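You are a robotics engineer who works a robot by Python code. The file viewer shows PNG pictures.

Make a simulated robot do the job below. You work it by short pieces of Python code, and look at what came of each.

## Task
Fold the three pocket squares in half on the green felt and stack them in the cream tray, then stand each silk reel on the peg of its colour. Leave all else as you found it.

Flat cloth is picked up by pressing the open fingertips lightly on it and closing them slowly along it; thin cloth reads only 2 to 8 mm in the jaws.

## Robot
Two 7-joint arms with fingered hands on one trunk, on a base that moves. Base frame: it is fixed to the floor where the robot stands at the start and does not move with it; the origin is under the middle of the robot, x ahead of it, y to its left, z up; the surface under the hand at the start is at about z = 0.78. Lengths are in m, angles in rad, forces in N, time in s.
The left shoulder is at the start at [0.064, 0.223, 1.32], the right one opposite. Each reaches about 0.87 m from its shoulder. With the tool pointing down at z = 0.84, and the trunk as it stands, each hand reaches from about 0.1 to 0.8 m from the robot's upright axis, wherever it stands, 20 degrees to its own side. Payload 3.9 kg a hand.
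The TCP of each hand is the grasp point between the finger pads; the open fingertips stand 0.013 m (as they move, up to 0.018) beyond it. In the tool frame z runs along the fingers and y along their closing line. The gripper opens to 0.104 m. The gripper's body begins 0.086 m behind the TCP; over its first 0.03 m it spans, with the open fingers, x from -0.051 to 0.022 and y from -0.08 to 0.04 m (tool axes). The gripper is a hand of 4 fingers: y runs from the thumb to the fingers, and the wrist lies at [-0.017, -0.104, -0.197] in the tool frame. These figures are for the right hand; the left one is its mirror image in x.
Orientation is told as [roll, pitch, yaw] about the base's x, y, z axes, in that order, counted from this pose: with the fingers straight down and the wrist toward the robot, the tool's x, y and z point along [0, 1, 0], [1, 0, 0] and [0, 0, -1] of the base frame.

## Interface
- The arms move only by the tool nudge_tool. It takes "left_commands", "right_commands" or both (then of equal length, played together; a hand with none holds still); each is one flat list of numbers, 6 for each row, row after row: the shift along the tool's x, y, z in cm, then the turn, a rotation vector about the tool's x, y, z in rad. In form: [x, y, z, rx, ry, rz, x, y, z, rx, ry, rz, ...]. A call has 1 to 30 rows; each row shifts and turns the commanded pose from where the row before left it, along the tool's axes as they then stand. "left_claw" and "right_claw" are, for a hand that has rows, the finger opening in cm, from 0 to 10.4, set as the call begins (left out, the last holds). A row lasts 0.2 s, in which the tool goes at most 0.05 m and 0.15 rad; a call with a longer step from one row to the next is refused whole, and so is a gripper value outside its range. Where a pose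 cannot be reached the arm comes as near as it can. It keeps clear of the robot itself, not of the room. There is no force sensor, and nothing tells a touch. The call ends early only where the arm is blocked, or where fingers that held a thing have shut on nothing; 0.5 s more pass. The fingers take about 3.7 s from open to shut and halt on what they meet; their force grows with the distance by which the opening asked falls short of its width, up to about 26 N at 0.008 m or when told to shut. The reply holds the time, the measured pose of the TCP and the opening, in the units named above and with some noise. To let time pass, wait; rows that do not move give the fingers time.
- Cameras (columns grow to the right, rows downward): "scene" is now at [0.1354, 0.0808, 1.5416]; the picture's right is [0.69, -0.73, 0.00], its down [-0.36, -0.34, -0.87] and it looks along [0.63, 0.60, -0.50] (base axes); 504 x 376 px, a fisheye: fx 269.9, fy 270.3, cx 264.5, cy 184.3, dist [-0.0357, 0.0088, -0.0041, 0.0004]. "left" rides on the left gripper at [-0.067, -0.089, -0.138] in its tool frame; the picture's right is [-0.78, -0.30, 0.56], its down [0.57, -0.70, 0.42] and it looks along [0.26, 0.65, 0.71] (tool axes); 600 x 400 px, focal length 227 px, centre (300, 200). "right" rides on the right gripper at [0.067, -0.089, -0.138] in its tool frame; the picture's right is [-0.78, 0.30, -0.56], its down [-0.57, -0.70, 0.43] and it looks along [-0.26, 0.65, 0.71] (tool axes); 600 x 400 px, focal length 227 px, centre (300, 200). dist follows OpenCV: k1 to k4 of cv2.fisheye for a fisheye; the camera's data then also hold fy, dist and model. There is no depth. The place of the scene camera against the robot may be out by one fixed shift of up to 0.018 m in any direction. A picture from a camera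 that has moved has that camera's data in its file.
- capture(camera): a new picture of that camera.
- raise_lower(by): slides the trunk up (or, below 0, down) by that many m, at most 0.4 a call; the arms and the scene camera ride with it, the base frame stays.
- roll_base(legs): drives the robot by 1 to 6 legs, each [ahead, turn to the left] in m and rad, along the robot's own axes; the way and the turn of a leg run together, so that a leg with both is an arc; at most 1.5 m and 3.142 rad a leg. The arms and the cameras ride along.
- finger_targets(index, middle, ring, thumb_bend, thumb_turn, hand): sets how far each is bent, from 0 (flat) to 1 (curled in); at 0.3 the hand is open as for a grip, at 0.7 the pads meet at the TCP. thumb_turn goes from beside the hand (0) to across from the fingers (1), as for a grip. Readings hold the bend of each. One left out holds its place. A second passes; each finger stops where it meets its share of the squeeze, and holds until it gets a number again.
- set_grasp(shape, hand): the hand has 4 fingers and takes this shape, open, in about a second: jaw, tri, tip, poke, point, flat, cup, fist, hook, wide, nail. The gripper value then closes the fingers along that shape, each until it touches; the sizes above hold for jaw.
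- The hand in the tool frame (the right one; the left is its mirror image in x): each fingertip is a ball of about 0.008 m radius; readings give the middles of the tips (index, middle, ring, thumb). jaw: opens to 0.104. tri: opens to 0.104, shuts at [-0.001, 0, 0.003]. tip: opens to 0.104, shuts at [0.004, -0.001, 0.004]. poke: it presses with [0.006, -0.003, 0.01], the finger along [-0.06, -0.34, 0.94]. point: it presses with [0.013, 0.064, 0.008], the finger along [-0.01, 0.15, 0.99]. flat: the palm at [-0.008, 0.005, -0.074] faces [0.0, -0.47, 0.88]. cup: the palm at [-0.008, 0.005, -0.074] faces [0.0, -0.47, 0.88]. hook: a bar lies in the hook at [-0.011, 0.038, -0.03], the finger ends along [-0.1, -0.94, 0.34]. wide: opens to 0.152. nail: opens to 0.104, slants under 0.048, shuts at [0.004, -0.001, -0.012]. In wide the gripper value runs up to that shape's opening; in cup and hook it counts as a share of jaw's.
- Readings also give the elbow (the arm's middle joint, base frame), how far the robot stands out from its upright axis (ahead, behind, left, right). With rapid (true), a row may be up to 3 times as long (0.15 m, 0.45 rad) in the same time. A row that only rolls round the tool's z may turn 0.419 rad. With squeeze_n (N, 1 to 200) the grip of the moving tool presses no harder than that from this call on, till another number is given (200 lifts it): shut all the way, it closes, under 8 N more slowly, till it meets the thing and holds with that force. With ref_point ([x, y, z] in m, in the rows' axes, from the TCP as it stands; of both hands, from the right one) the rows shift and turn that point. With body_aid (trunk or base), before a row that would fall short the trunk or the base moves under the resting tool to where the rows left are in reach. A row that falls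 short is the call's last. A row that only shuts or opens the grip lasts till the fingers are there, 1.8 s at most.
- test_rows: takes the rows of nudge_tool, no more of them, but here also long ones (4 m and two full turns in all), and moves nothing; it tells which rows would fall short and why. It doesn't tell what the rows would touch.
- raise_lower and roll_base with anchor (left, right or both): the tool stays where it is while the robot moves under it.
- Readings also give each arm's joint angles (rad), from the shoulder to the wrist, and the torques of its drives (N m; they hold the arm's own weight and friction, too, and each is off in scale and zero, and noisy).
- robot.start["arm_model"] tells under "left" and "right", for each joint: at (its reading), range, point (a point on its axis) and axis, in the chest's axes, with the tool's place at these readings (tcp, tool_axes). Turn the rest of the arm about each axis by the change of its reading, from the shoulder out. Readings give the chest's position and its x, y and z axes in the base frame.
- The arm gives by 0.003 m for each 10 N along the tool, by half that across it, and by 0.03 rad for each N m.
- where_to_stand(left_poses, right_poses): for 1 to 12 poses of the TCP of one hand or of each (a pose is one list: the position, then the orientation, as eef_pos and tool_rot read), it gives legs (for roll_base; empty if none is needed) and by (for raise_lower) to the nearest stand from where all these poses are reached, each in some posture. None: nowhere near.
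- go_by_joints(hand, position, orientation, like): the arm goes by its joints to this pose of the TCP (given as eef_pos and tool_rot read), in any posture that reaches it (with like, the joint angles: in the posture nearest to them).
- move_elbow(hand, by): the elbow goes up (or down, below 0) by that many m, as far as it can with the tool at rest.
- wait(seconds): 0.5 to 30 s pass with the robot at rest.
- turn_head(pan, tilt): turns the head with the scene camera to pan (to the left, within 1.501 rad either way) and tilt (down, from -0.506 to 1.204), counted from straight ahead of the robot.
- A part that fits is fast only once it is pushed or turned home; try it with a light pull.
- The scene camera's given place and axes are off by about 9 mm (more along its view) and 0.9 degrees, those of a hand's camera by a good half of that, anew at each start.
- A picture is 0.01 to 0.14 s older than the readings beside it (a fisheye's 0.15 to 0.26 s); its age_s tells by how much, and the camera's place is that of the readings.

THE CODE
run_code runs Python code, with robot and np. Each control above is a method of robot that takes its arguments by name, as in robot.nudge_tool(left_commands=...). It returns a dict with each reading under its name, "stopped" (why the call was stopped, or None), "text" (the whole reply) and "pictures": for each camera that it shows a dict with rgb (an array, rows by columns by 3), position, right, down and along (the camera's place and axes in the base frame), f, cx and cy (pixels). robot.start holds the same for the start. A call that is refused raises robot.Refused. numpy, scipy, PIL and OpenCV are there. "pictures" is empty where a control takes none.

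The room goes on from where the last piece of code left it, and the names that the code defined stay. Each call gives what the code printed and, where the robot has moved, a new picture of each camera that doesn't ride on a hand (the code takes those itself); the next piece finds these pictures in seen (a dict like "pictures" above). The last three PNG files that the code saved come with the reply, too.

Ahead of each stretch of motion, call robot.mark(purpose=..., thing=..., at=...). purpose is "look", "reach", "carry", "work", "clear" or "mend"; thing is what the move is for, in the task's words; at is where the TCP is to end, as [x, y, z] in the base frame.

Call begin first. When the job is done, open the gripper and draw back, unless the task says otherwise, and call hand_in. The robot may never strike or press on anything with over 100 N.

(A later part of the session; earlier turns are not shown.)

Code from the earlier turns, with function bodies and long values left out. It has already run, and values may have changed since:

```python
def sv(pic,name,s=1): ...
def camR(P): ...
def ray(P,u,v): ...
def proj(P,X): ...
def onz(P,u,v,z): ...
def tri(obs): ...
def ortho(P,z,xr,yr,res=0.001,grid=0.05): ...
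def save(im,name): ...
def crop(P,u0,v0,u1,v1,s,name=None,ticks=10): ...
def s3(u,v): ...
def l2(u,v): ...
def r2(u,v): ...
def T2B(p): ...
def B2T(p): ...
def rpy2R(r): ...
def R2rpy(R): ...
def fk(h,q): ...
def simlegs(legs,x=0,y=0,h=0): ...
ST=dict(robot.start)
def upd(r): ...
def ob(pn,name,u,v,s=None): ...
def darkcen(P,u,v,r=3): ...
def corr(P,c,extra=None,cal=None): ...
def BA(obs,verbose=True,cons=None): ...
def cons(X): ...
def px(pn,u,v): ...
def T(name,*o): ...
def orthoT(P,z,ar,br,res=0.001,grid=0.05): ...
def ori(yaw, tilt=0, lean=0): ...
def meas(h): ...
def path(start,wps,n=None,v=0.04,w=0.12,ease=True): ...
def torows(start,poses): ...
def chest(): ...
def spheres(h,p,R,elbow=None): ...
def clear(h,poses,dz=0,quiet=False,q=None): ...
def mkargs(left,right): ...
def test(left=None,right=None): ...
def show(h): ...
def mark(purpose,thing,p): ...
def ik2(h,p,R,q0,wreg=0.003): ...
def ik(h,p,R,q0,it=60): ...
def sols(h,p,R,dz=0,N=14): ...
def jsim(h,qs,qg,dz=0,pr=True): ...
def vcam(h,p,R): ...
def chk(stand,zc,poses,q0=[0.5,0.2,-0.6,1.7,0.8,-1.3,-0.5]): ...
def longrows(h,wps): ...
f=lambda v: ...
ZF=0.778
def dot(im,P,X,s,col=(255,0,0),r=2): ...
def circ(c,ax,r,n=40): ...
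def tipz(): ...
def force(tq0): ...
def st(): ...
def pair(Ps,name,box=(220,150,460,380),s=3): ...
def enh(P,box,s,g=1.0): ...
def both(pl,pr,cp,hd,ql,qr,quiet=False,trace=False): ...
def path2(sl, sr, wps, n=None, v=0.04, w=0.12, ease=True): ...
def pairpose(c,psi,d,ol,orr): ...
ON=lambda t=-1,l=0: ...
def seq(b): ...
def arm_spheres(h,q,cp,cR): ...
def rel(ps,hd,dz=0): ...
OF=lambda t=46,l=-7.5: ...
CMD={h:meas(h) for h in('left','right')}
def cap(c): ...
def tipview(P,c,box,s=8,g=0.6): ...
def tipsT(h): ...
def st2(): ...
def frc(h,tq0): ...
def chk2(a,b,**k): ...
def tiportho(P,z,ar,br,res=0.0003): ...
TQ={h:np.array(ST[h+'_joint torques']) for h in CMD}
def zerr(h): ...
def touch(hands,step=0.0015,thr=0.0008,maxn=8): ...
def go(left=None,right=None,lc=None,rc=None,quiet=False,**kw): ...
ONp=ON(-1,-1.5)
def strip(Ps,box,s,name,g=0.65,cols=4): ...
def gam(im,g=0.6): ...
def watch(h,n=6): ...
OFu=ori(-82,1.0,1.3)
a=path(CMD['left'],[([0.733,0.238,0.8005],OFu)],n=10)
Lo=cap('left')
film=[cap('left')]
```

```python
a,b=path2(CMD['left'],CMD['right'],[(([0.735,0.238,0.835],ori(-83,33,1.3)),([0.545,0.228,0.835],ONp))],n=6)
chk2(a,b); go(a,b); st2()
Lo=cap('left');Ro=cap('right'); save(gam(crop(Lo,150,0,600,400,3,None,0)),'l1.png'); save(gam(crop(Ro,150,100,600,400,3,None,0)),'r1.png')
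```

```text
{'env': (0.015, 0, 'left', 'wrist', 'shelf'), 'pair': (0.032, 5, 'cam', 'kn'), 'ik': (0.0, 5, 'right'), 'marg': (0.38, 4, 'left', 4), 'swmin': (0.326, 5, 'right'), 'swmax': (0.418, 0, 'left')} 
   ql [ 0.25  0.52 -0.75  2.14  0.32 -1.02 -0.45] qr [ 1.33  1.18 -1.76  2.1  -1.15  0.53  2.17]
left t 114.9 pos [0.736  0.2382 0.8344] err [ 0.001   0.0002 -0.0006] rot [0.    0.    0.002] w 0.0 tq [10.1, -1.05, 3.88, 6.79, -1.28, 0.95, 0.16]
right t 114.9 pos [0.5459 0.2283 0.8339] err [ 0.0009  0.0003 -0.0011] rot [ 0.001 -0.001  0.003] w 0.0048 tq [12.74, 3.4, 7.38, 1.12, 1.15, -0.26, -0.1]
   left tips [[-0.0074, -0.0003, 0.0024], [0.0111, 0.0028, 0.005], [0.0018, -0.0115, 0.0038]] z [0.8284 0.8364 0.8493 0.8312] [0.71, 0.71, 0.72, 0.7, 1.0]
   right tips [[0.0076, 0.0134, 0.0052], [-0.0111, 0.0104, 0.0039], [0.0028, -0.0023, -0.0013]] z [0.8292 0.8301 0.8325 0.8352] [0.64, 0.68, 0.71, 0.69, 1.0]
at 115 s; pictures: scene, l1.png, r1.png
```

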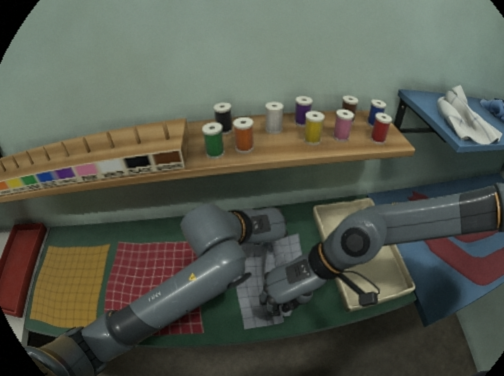

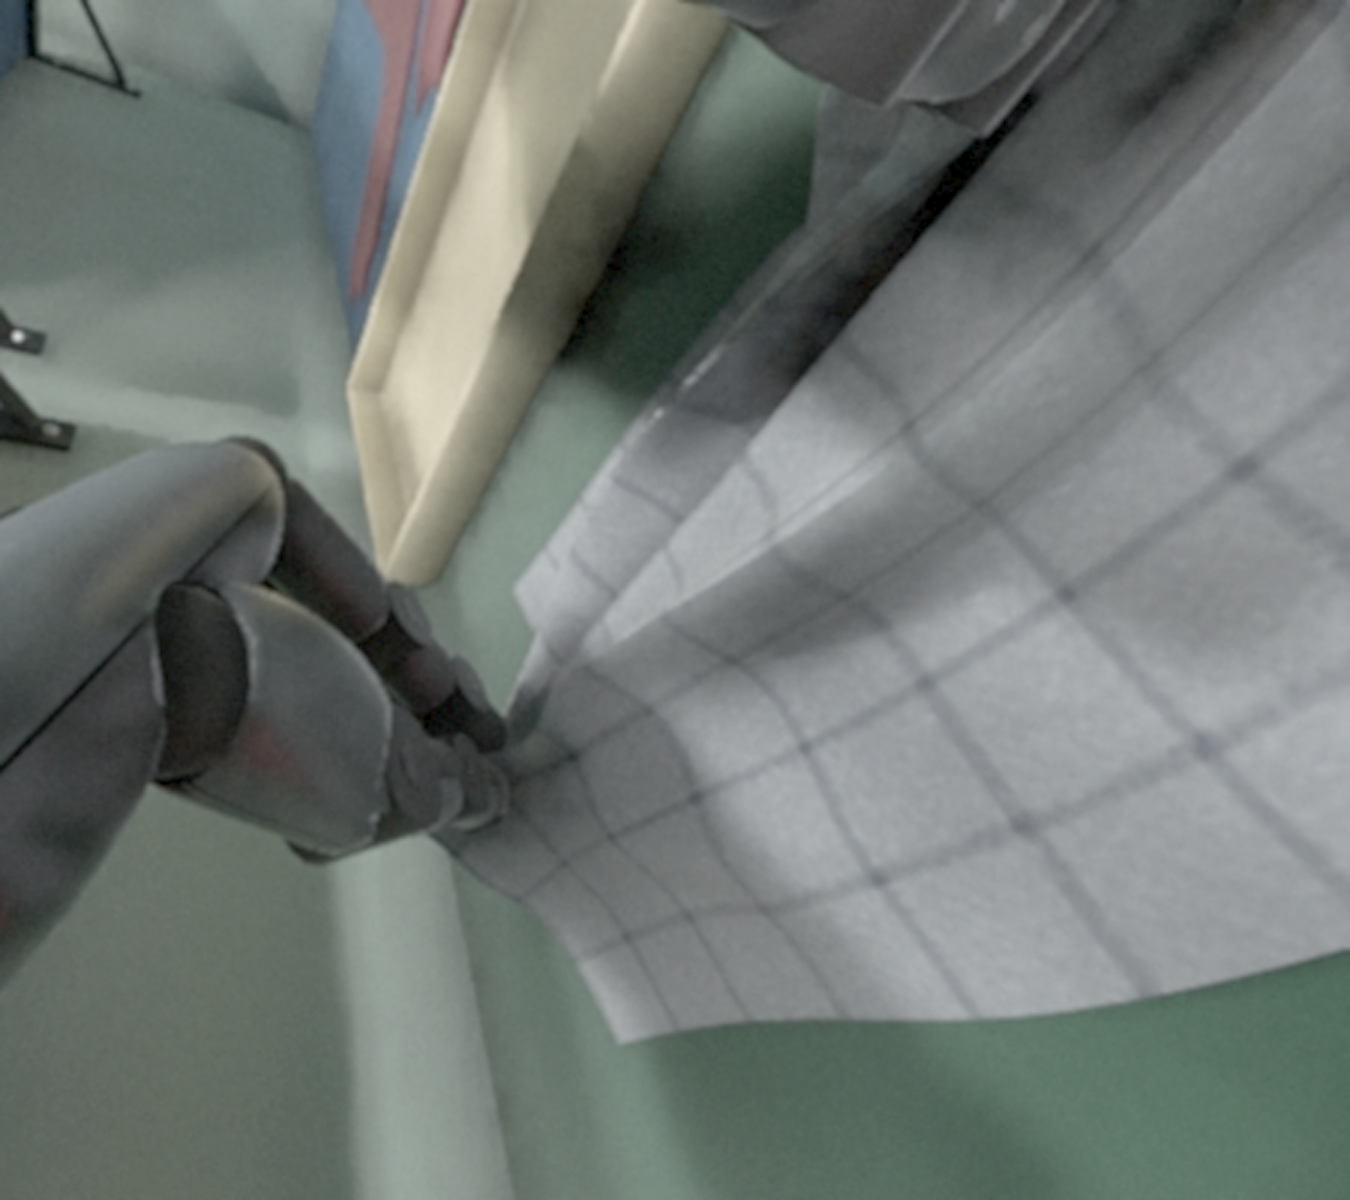

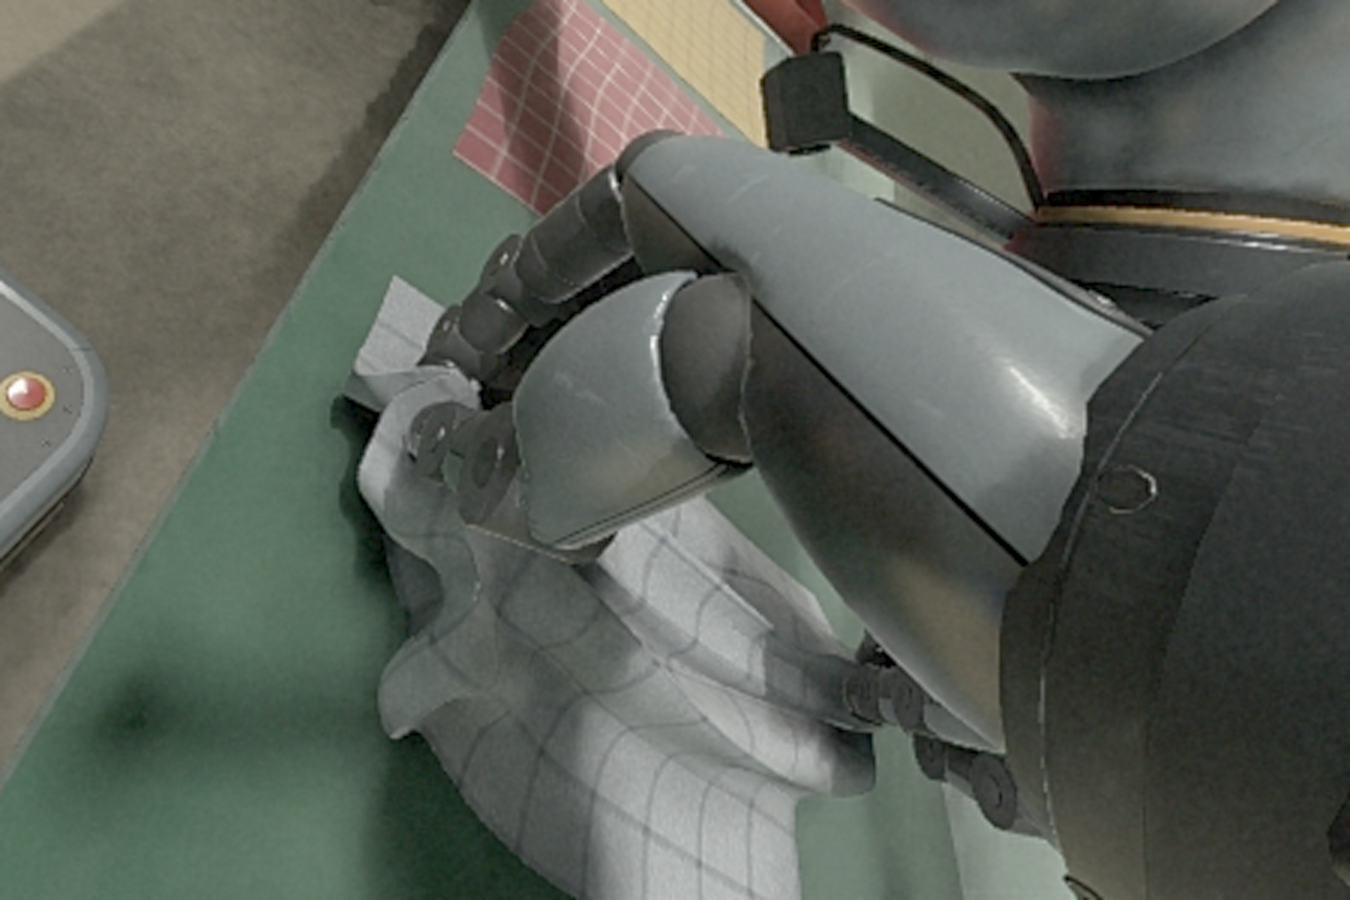

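```python
S=cap('scene'); L=cap('left'); R_=cap('right')
sv(S,'s.png',2); sv(L,'l.png',2); sv(R_,'r.png',2)
```

```text
at 115 s; pictures: s.png, l.png, r.png
```

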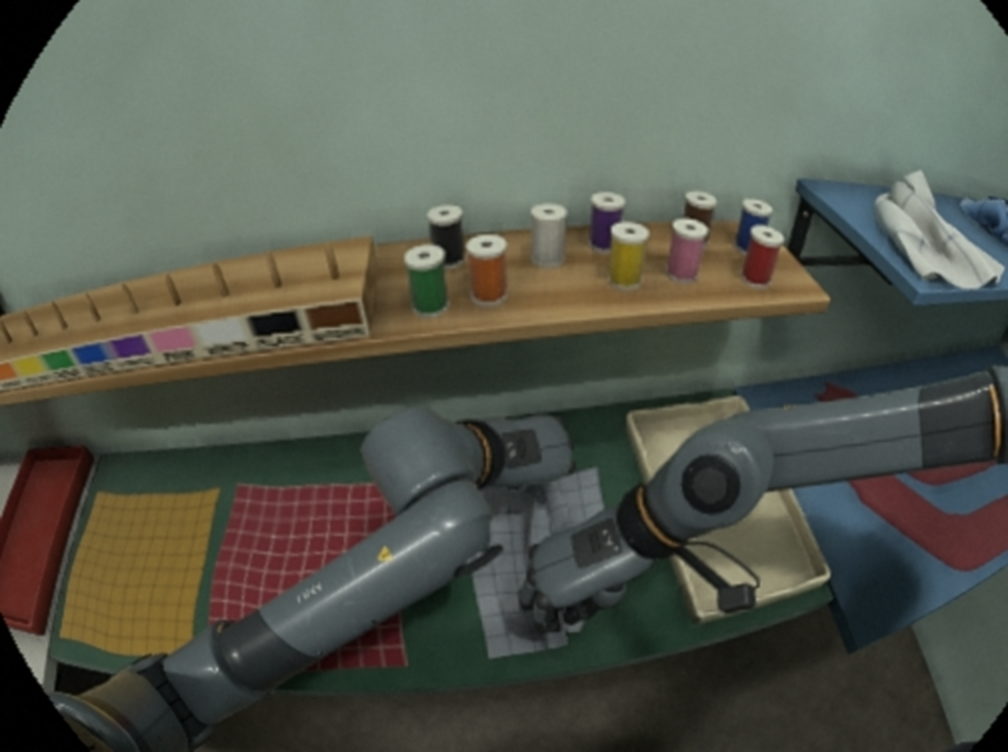

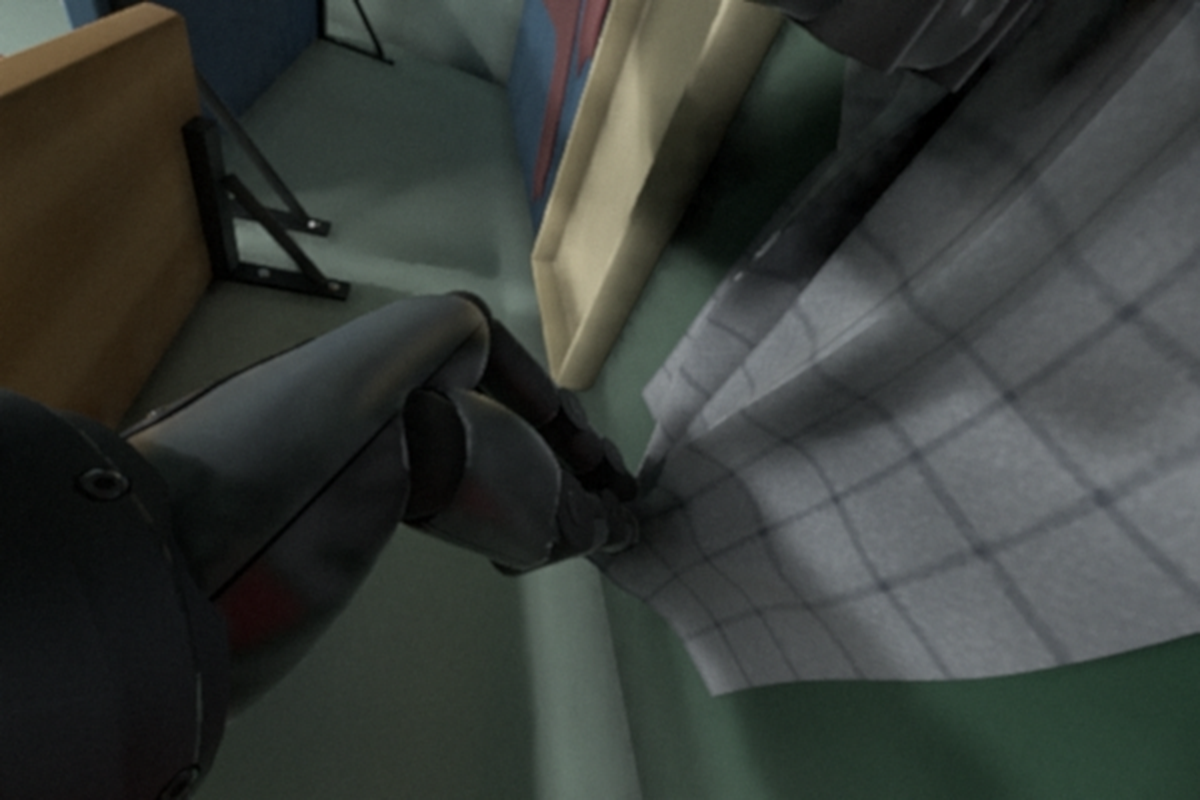

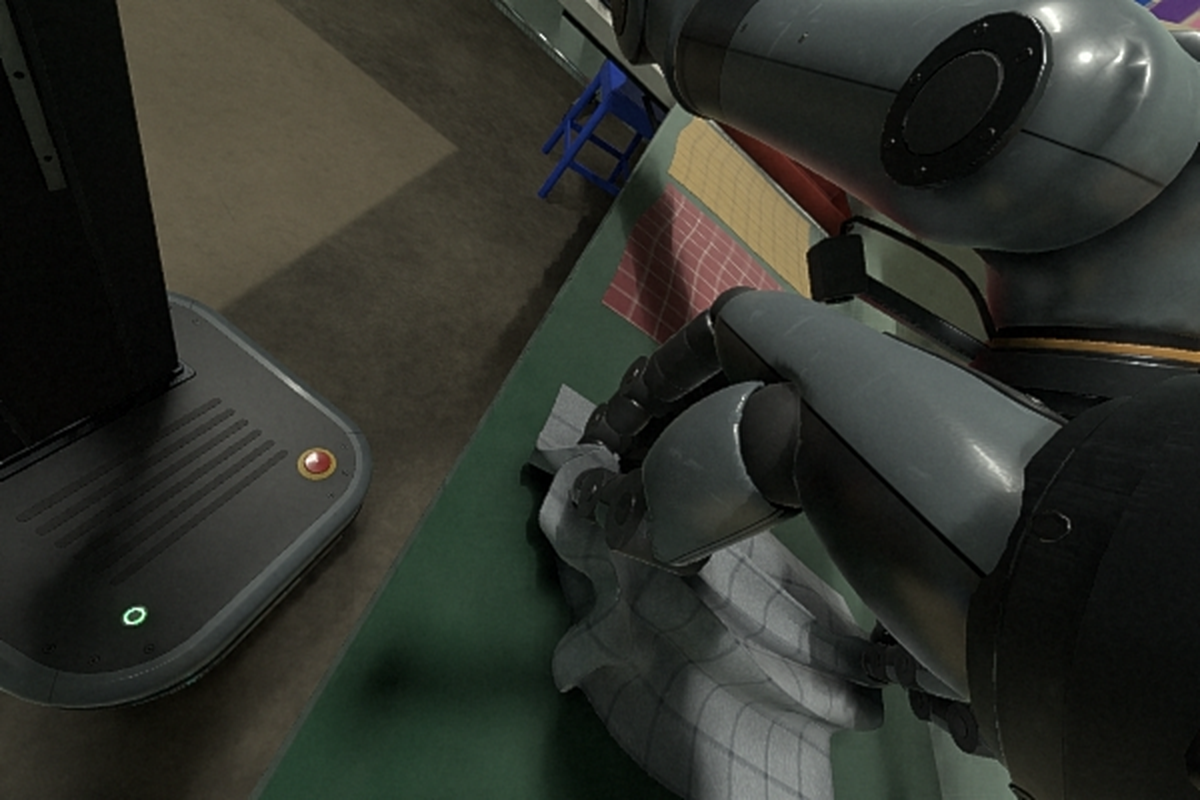

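```python
for tl in (42,46,50):
    a,b=path2(CMD['left'],CMD['right'],[(([0.737,0.234,0.865],ori(-85,tl-3,1)),([0.544,0.229,0.865],ONp)),(([0.738,0.231,0.90],ori(-86,tl,0)),([0.543,0.230,0.90],ONp))],v=0.015)
    print(tl,len(a)); chk2(a,b)
```

```text
42 7
{'env': (0.032, 6, 'left', 'palm3', 'shelf'), 'pair': (0.027, 6, 'cam', 'kn'), 'ik': (0.0, 6, 'right'), 'marg': (0.28, 5, 'left', 4), 'swmin': (0.303, 6, 'right'), 'swmax': (0.376, 0, 'left')} 
   ql [ 0.32  0.52 -0.76  2.23  0.23 -1.12 -0.46] qr [ 1.47  1.27 -1.73  2.19 -1.06  0.61  2.23]
46 7
{'env': (0.039, 6, 'left', 'palm3', 'shelf'), 'pair': (0.022, 6, 'housing', 'kn'), 'ik': (0.0, 6, 'right'), 'marg': (0.28, 5, 'left', 4), 'swmin': (0.303, 6, 'right'), 'swmax': (0.375, 0, 'left')} 
   ql [ 0.29  0.52 -0.79  2.24  0.13 -1.07 -0.47] qr [ 1.47  1.27 -1.73  2.19 -1.06  0.61  2.23]
50 7
{'env': (0.046, 6, 'left', 'palm3', 'shelf'), 'pair': (0.014, 6, 'housing', 'kn'), 'ik': (0.0, 6, 'right'), 'marg': (0.28, 6, 'left', 4), 'swmin': (0.303, 6, 'right'), 'swmax': (0.375, 0, 'left')} 
   ql [ 0.25  0.51 -0.81  2.23  0.04 -1.01 -0.48] qr [ 1.47  1.27 -1.73  2.19 -1.06  0.61  2.23]
at 115 s; pictures: none, as the robot has not moved
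```

```python
a,b=path2(CMD['left'],CMD['right'],[(([0.737,0.234,0.865],ori(-85,38,1)),([0.544,0.229,0.865],ONp)),(([0.739,0.231,0.90],ori(-86,41,0)),([0.543,0.230,0.90],ONp))],v=0.015)
chk2(a,b)
mark('work','grey pocket square',[0.739,0.231,0.90])
go(a,b); st2()
S=cap('scene'); L=cap('left'); R_=cap('right')
sv(L,'l.png',2); sv(R_,'r.png',2); crop(S,200,190,360,350,5,'s.png')
```

```text
{'env': (0.029, 6, 'left', 'flange', 'shelf'), 'pair': (0.027, 6, 'cam', 'kn'), 'ik': (0.0, 6, 'right'), 'marg': (0.28, 6, 'left', 4), 'swmin': (0.303, 6, 'right'), 'swmax': (0.376, 0, 'left')} 
   ql [ 0.33  0.52 -0.76  2.23  0.25 -1.13 -0.46] qr [ 1.47  1.27 -1.73  2.19 -1.06  0.61  2.23]
left t 116.8 pos [0.7397 0.2312 0.8993] err [ 0.0007  0.0002 -0.0007] rot [ 0.001 -0.002  0.002] w 0.0 tq [10.41, -0.89, 4.23, 5.73, -1.31, 0.88, 0.06]
right t 116.8 pos [0.544  0.2297 0.8987] err [ 0.001  -0.0003 -0.0013] rot [ 0.003 -0.001  0.003] w 0.0048 tq [12.63, 2.64, 7.36, 0.11, 1.35, -0.15, -0.01]
   left tips [[-0.0074, -0.0003, 0.0024], [0.0111, 0.0028, 0.005], [0.0018, -0.0115, 0.0038]] z [0.8926 0.9029 0.9176 0.8971] [0.71, 0.71, 0.72, 0.7, 1.0]
   right tips [[0.0076, 0.0134, 0.0052], [-0.0111, 0.0104, 0.0039], [0.0028, -0.0023, -0.0013]] z [0.8939 0.8949 0.8973 0.9   ] [0.64, 0.68, 0.71, 0.69, 1.0]
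at 117 s; pictures: scene, l.png, r.png, s.png
```

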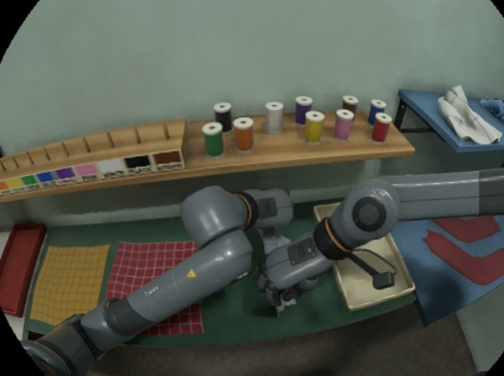

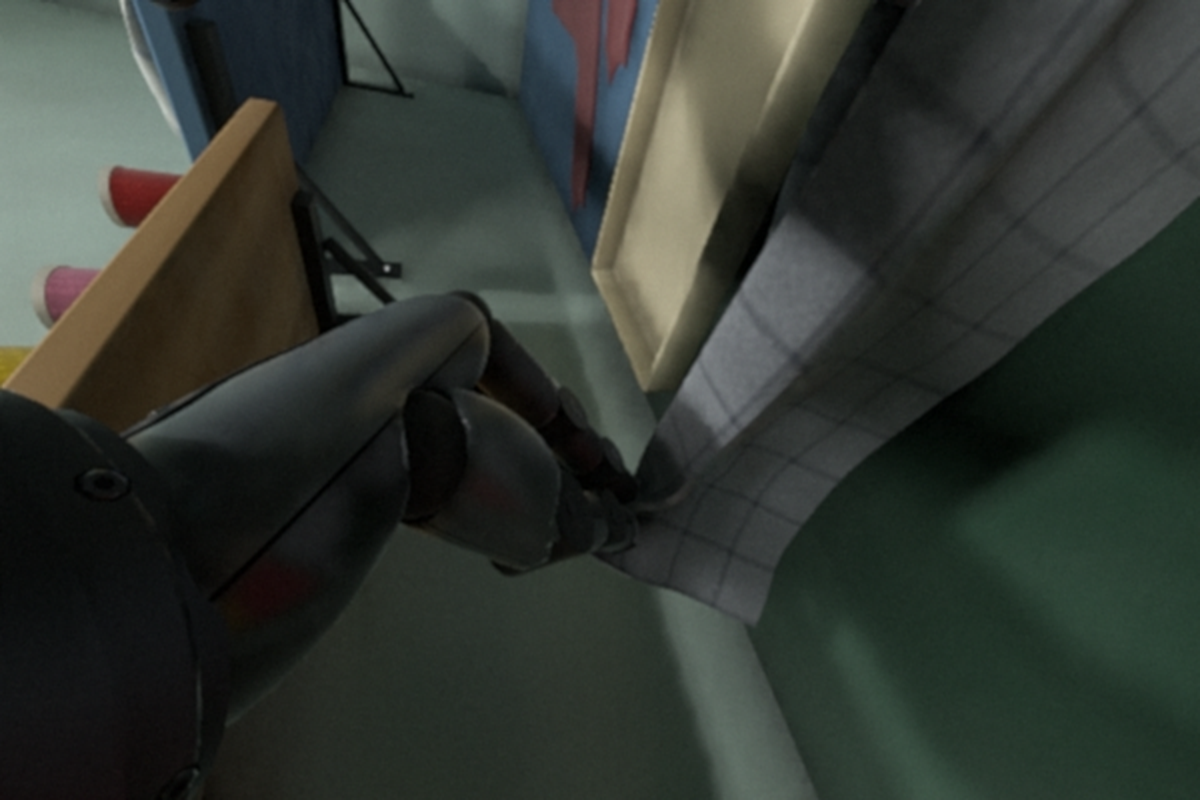

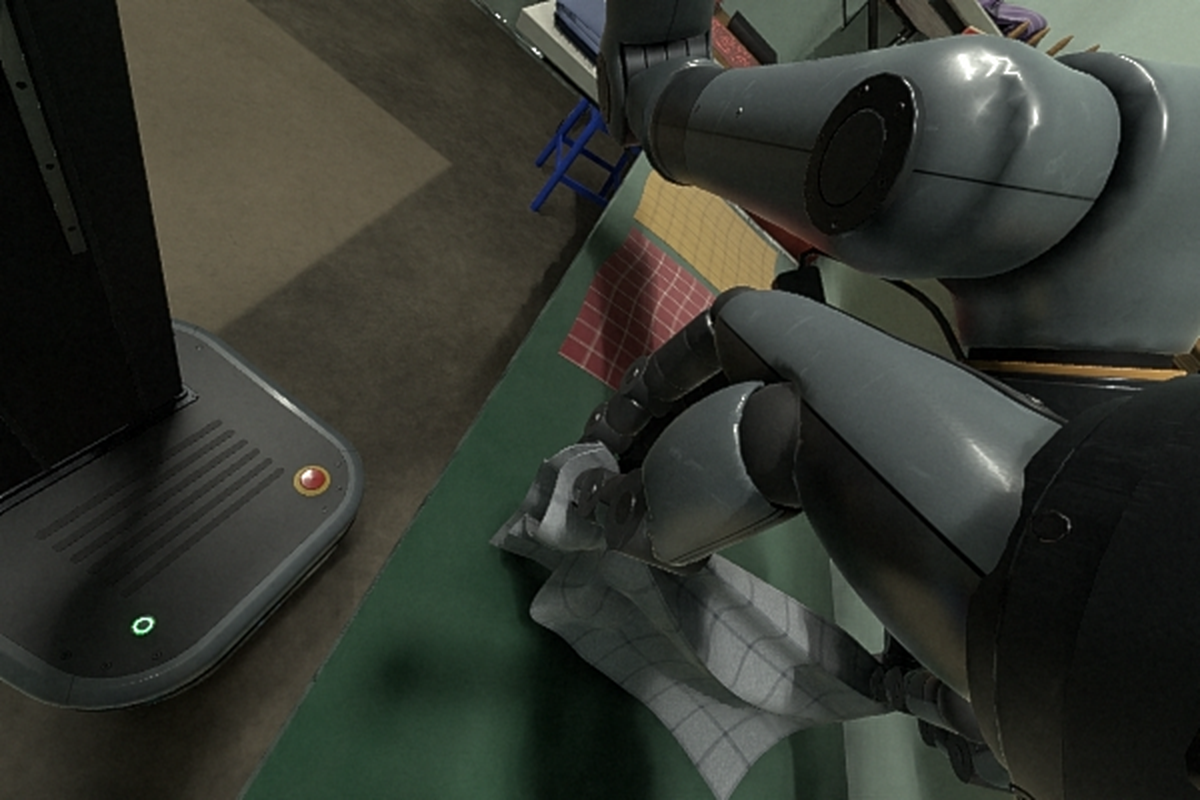

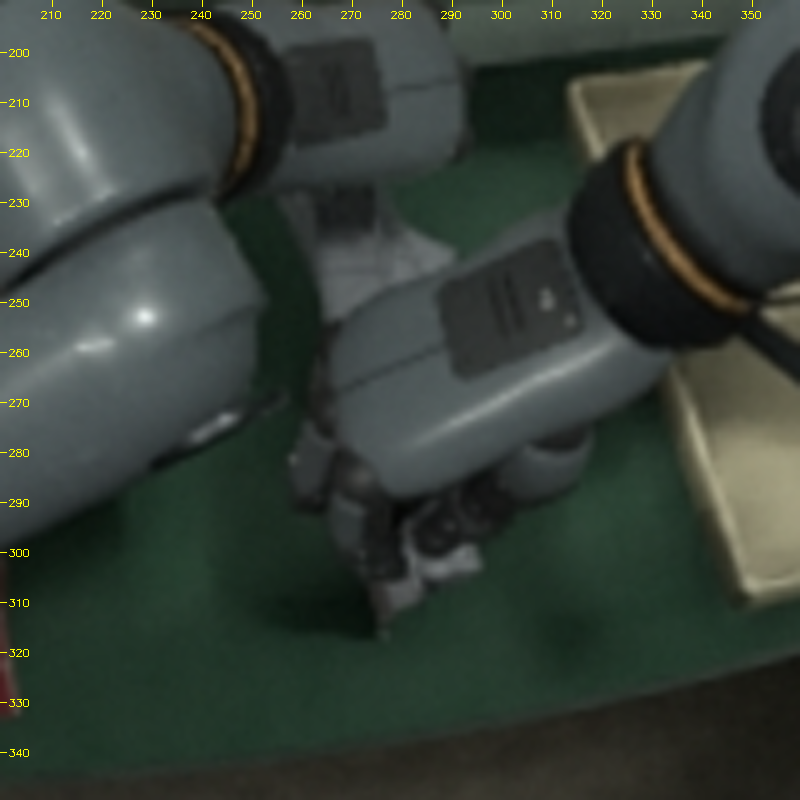

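```python
im=crop(R_,225,205,465,400,5,None); save(gam(im,0.65),'r.png')
im=crop(L,280,0,600,330,3,None); save(gam(im,0.55),'l.png')
print(B2T(R_['position']),B2T(L['position']))
for uv in [(362,399),(246,271),(266,305),(413,367)]:
    print(uv,[B2T(onz(R_,*uv,z)).round(3) for z in(0.78,0.80,0.82,0.85)])
print([B2T(onz(L,378,312,z)).round(3) for z in(0.78,0.80,0.82)])
print([B2T(onz(corr(S,'S'),290.5,239,z)).round(3) for z in(0.78,0.80,0.82)])
print([B2T(onz(corr(S,'S'),276,317,z)).round(3) for z in(0.78,0.80,0.82)])
```

```text
[0.4785 0.1377 1.0373] [0.5951 0.3145 0.9563]
(362, 399) [array([0.739, 0.173, 0.78 ]), array([0.719, 0.17 , 0.8  ]), array([0.698, 0.167, 0.82 ]), array([0.668, 0.163, 0.85 ])]
(246, 271) [array([0.543, 0.237, 0.78 ]), array([0.538, 0.23 , 0.8  ]), array([0.533, 0.222, 0.82 ]), array([0.525, 0.21 , 0.85 ])]
(266, 305) [array([0.581, 0.215, 0.78 ]), array([0.573, 0.209, 0.8  ]), array([0.565, 0.203, 0.82 ]), array([0.553, 0.194, 0.85 ])]
(413, 367) [array([0.835, 0.236, 0.78 ]), array([0.808, 0.228, 0.8  ]), array([0.78 , 0.221, 0.82 ]), array([0.738, 0.209, 0.85 ])]
[array([0.852, 0.265, 0.78 ]), array([0.823, 0.271, 0.8  ]), array([0.794, 0.276, 0.82 ])]
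[array([0.75, 0.17, 0.78]), array([0.736, 0.174, 0.8  ]), array([0.723, 0.178, 0.82 ])]
[array([0.551, 0.242, 0.78 ]), array([0.545, 0.243, 0.8  ]), array([0.538, 0.245, 0.82 ])]
at 117 s; pictures: r.png, l.png
```

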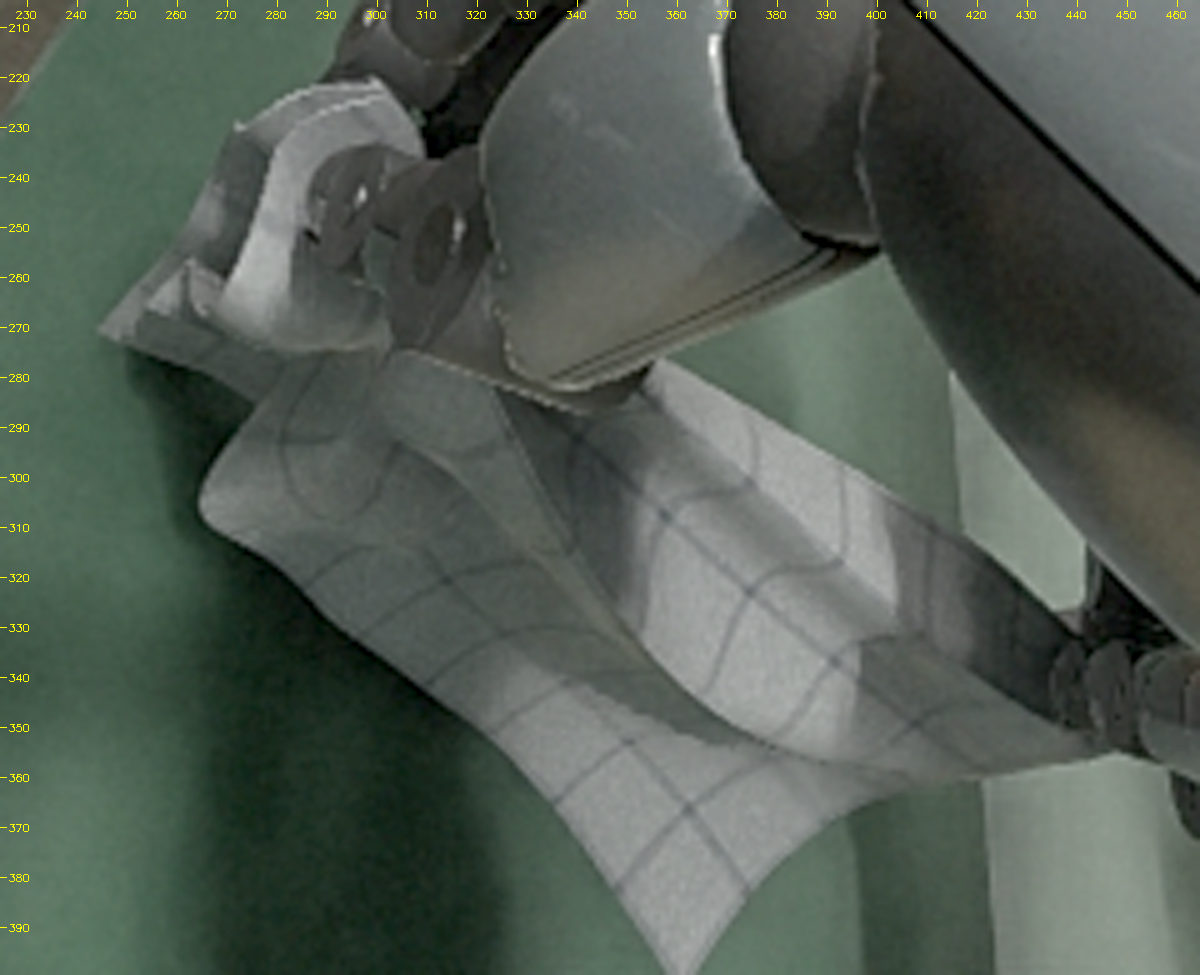

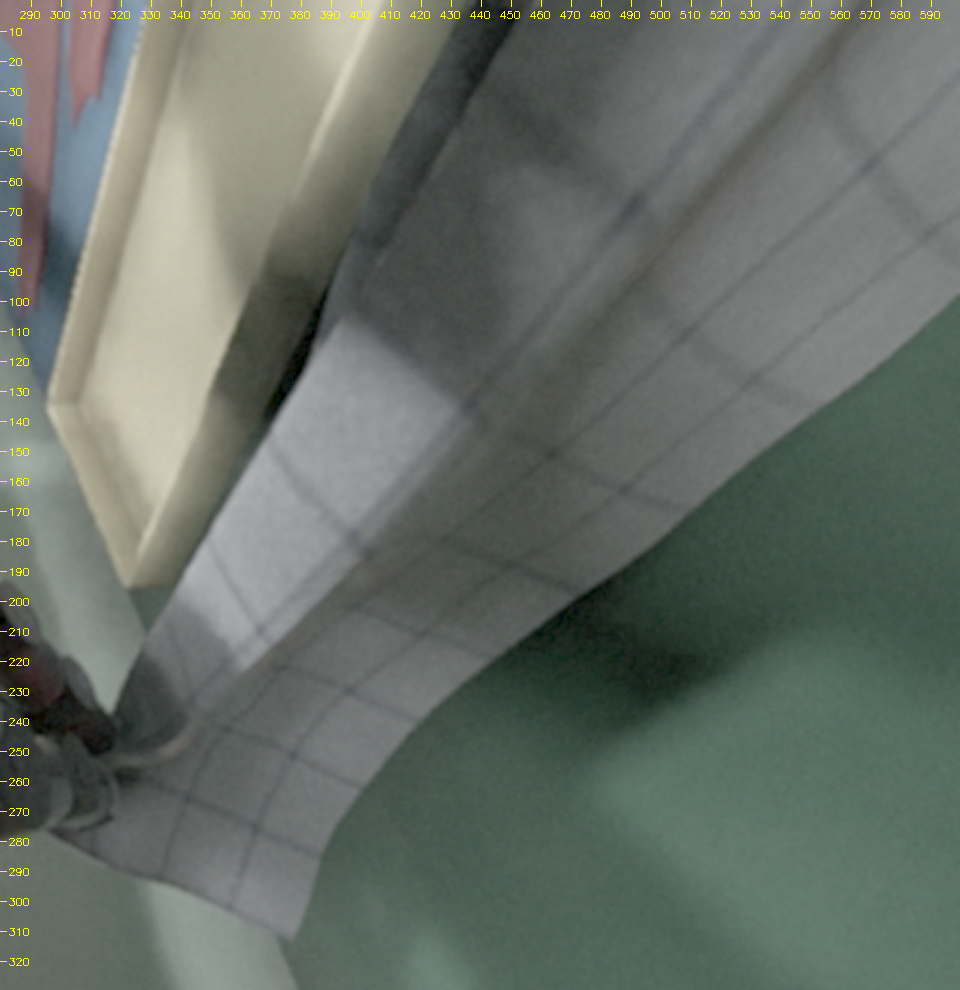

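```python
for tl,z in ((44,0.922),(47,0.922),(47,0.93)):
    a,b=path2(CMD['left'],CMD['right'],[(([0.739,0.28,z-0.005],ori(-86,tl,0)),([0.541,0.28,0.905],ONp)),(([0.739,0.33,z],ori(-86,tl,0)),([0.541,0.33,0.91],ONp))],v=0.02)
    print(tl,len(a)); chk2(a,b)
test(a,b)
```

```text
44 8
{'env': (0.016, 6, 'left', 'palm3', 'shelf'), 'pair': (0.024, 4, 'cam', 'kn'), 'ik': (0.0, 7, 'right'), 'marg': (0.08, 7, 'left', 4), 'swmin': (0.303, 0, 'right'), 'swmax': (0.348, 0, 'left')} 
   ql [ 0.11  0.73 -0.5   2.44  0.44 -1.06 -0.62] qr [ 1.82  0.89 -1.94  2.11 -0.94  0.38  2.44]
47 8
{'env': (0.022, 6, 'left', 'palm2', 'shelf'), 'pair': (0.026, 1, 'cam', 'kn'), 'ik': (0.0, 7, 'right'), 'marg': (0.07, 7, 'left', 4), 'swmin': (0.302, 7, 'left'), 'swmax': (0.348, 0, 'left')} 
   ql [ 0.09  0.75 -0.52  2.44  0.37 -1.   -0.61] qr [ 1.82  0.89 -1.94  2.11 -0.94  0.38  2.44]
47 8
{'env': (0.015, 6, 'left', 'palm2', 'shelf'), 'pair': (0.024, 2, 'cam', 'kn'), 'ik': (0.0, 7, 'right'), 'marg': (0.06, 7, 'left', 4), 'swmin': (0.299, 7, 'left'), 'swmax': (0.347, 0, 'left')} 
   ql [ 0.1   0.74 -0.51  2.45  0.39 -1.03 -0.62] qr [ 1.82  0.89 -1.93  2.11 -0.94  0.38  2.44]
every row is in reach
left fingertips at the last pose, as now bent (base frame): [[0.63, 0.505, 0.923], [0.644, 0.507, 0.935], [0.652, 0.512, 0.95], [0.633, 0.518, 0.928]]
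right fingertips at the last pose, as now bent (base frame): [[0.43, 0.467, 0.904], [0.449, 0.47, 0.905], [0.47, 0.467, 0.907], [0.439, 0.454, 0.91]]
at 118 s; pictures: scene
```

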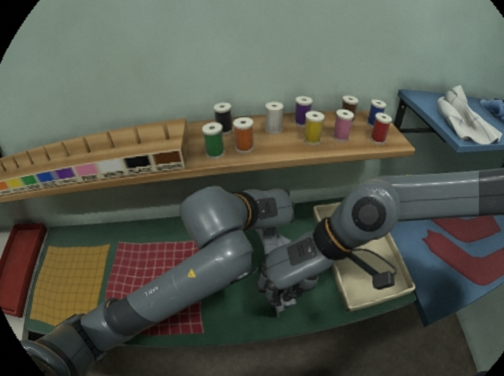

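```python
a,b=path2(CMD['left'],CMD['right'],[(([0.739,0.28,0.916],ori(-86,46,0)),([0.541,0.28,0.905],ONp)),(([0.739,0.325,0.921],ori(-86,46,0)),([0.541,0.325,0.908],ONp))],v=0.02)
mark('work','grey pocket square',[0.739,0.325,0.921])
go(a,b)
S=cap('scene'); L=cap('left'); R_=cap('right')
im=crop(R_,225,205,465,400,5,None); save(gam(im,0.65),'r.png')
im=crop(L,280,0,600,330,3,None); save(gam(im,0.55),'l.png')
crop(S,170,190,330,350,5,'s.png')
```

```text
left t 119.8 pos [0.7391 0.3253 0.9204] err [ 0.0001  0.0003 -0.0006] rot [-0.001 -0.004 -0.001] w 0.0 tq [9.5, 3.0, 5.65, 5.93, -1.46, 1.0, 0.09]
right t 119.8 pos [0.5422 0.3254 0.9056] err [ 0.0012  0.0004 -0.0024] rot [ 0.003 -0.002  0.006] w 0.0046 tq [14.61, 3.09, 8.11, 0.51, 1.4, -0.25, -0.02]
at 120 s; pictures: scene, r.png, l.png, s.png
```

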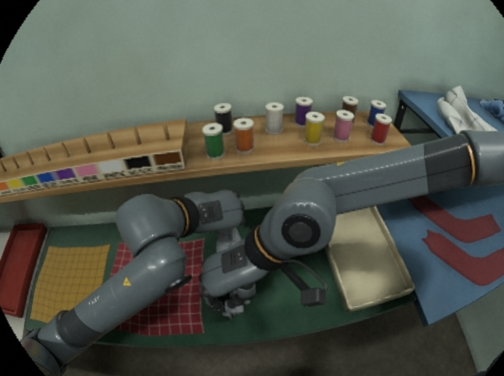

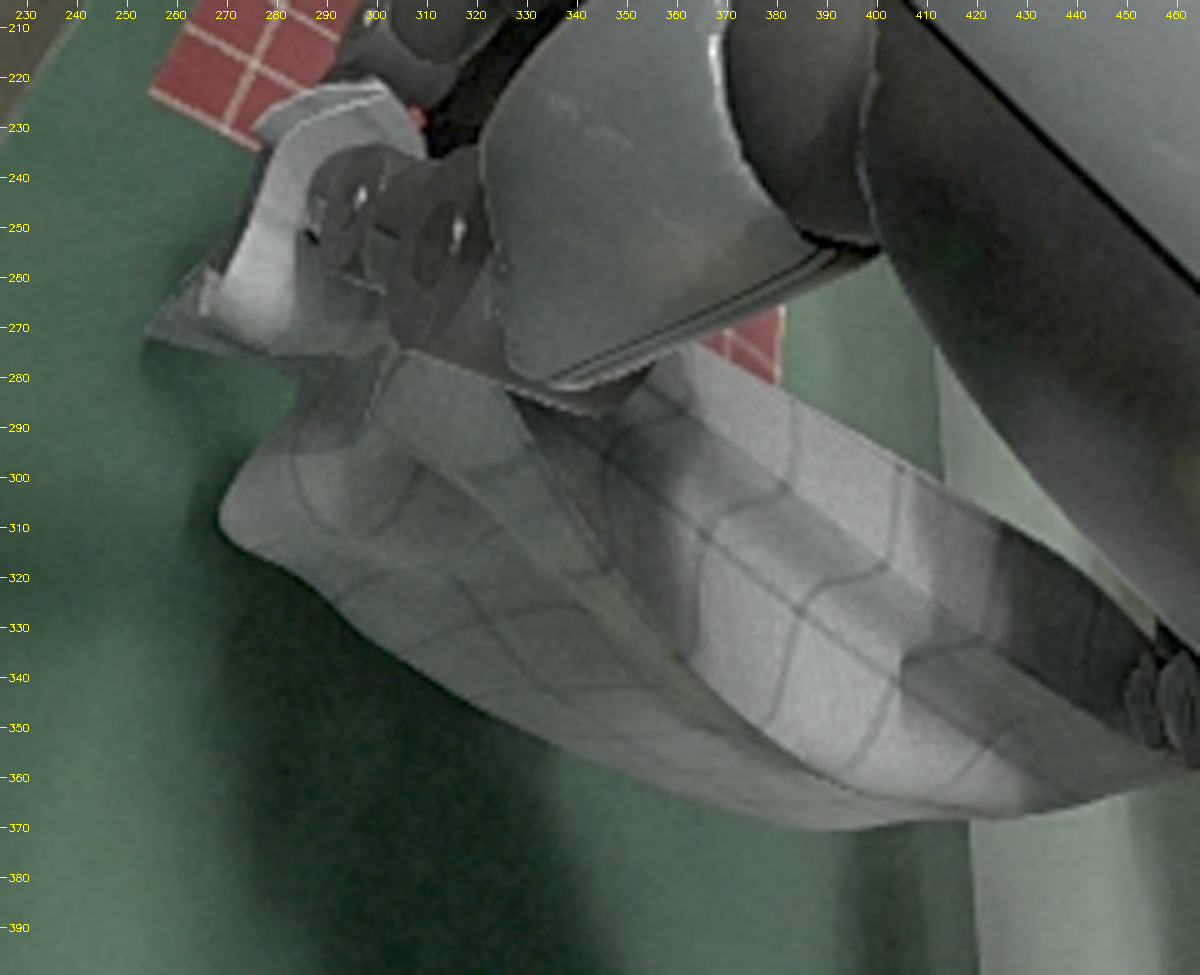

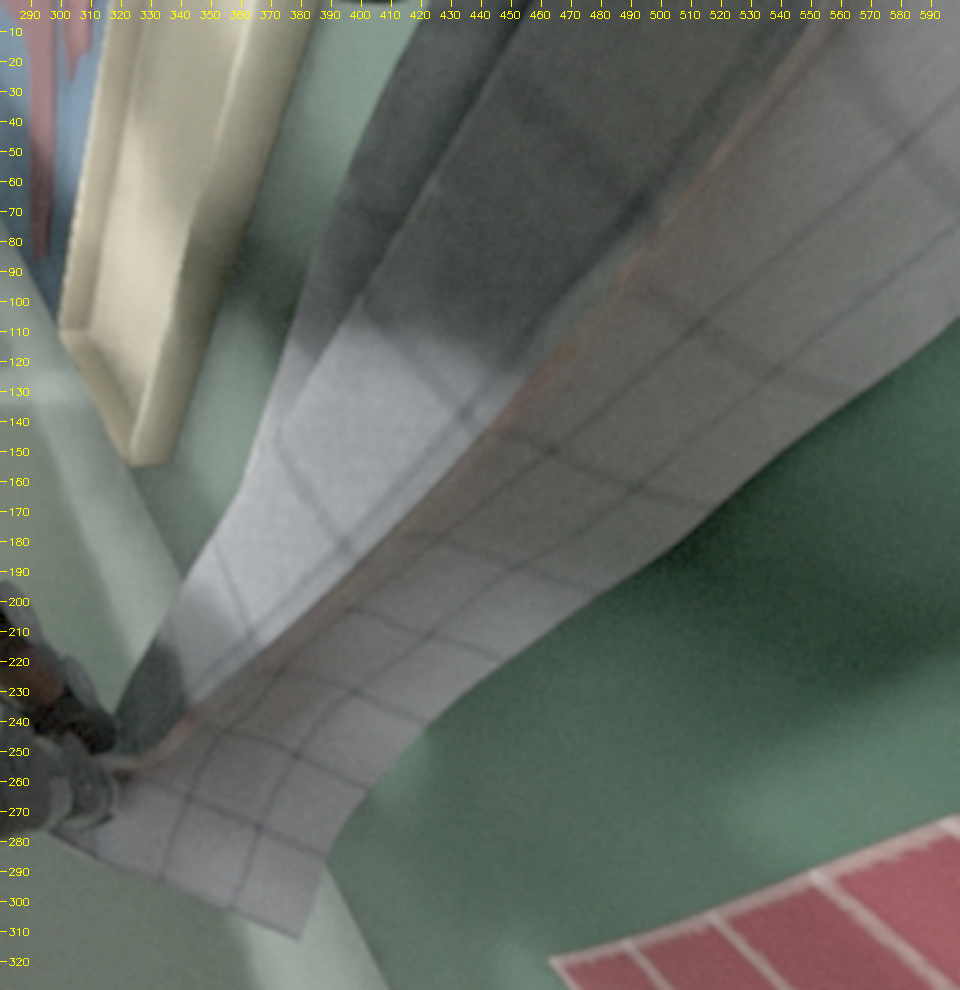

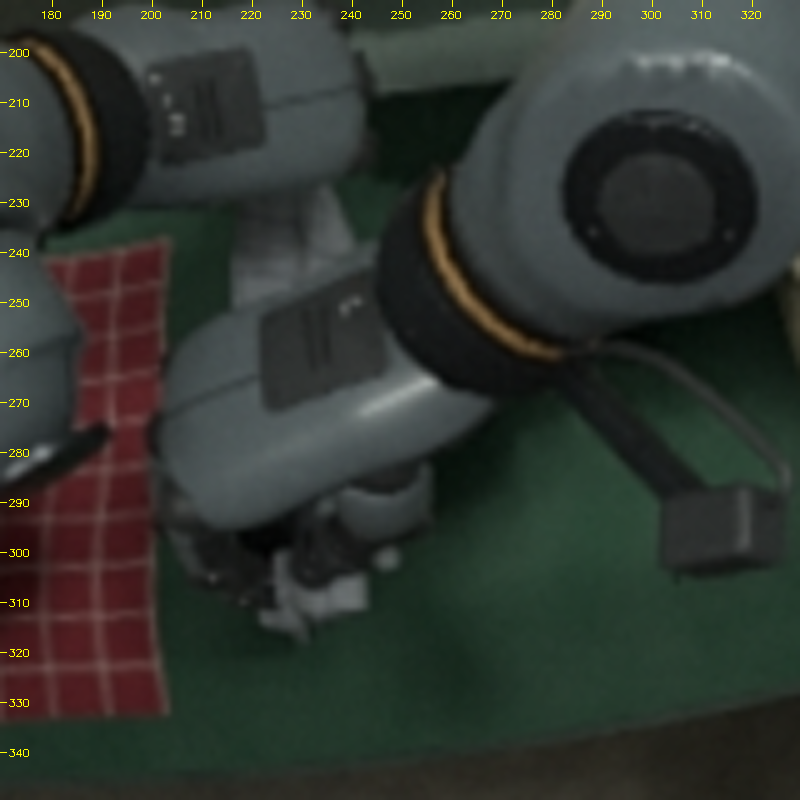

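```python
a,b=path2(CMD['left'],CMD['right'],[(([0.740,0.29,0.90],ori(-86,44,0)),([0.541,0.29,0.882],ONp)),(([0.741,0.235,0.865],ori(-86,40,0)),([0.541,0.235,0.85],ONp))],v=0.018)
chk2(a,b)
mark('work','grey pocket square',[0.741,0.235,0.865])
go(a,b)
def look(sb=(200,190,360,350)):
    global S,L,R_
    S=cap('scene'); L=cap('left'); R_=cap('right')
    im=crop(R_,205,185,465,400,4,None); save(gam(im,0.65),'r.png')
    im=crop(L,280,0,600,400,3,None); save(gam(im,0.55),'l.png')
    crop(S,*sb,5,'s.png')
look()
```

```text
{'env': (0.022, 0, 'left', 'palm3', 'shelf'), 'pair': (0.024, 6, 'cam', 'kn'), 'ik': (0.0001, 2, 'right'), 'marg': (0.09, 0, 'left', 4), 'swmin': (0.306, 0, 'left'), 'swmax': (0.365, 8, 'left')} 
   ql [ 0.28  0.52 -0.77  2.18  0.24 -1.05 -0.48] qr [ 1.43  1.18 -1.82  2.13 -1.11  0.51  2.2 ]
left t 122.2 pos [0.7413 0.2348 0.8651] err [ 0.0003 -0.0002  0.0001] rot [-0.002  0.001 -0.001] w 0.0 tq [10.62, -0.26, 4.35, 6.31, -1.57, 0.95, 0.01]
right t 122.2 pos [0.5426 0.2349 0.8493] err [ 0.0016 -0.0001 -0.0007] rot [0.002 0.    0.003] w 0.0046 tq [13.05, 2.93, 6.49, 1.99, 1.09, 0.0, 0.07]
at 122 s; pictures: scene, r.png, l.png, s.png
```

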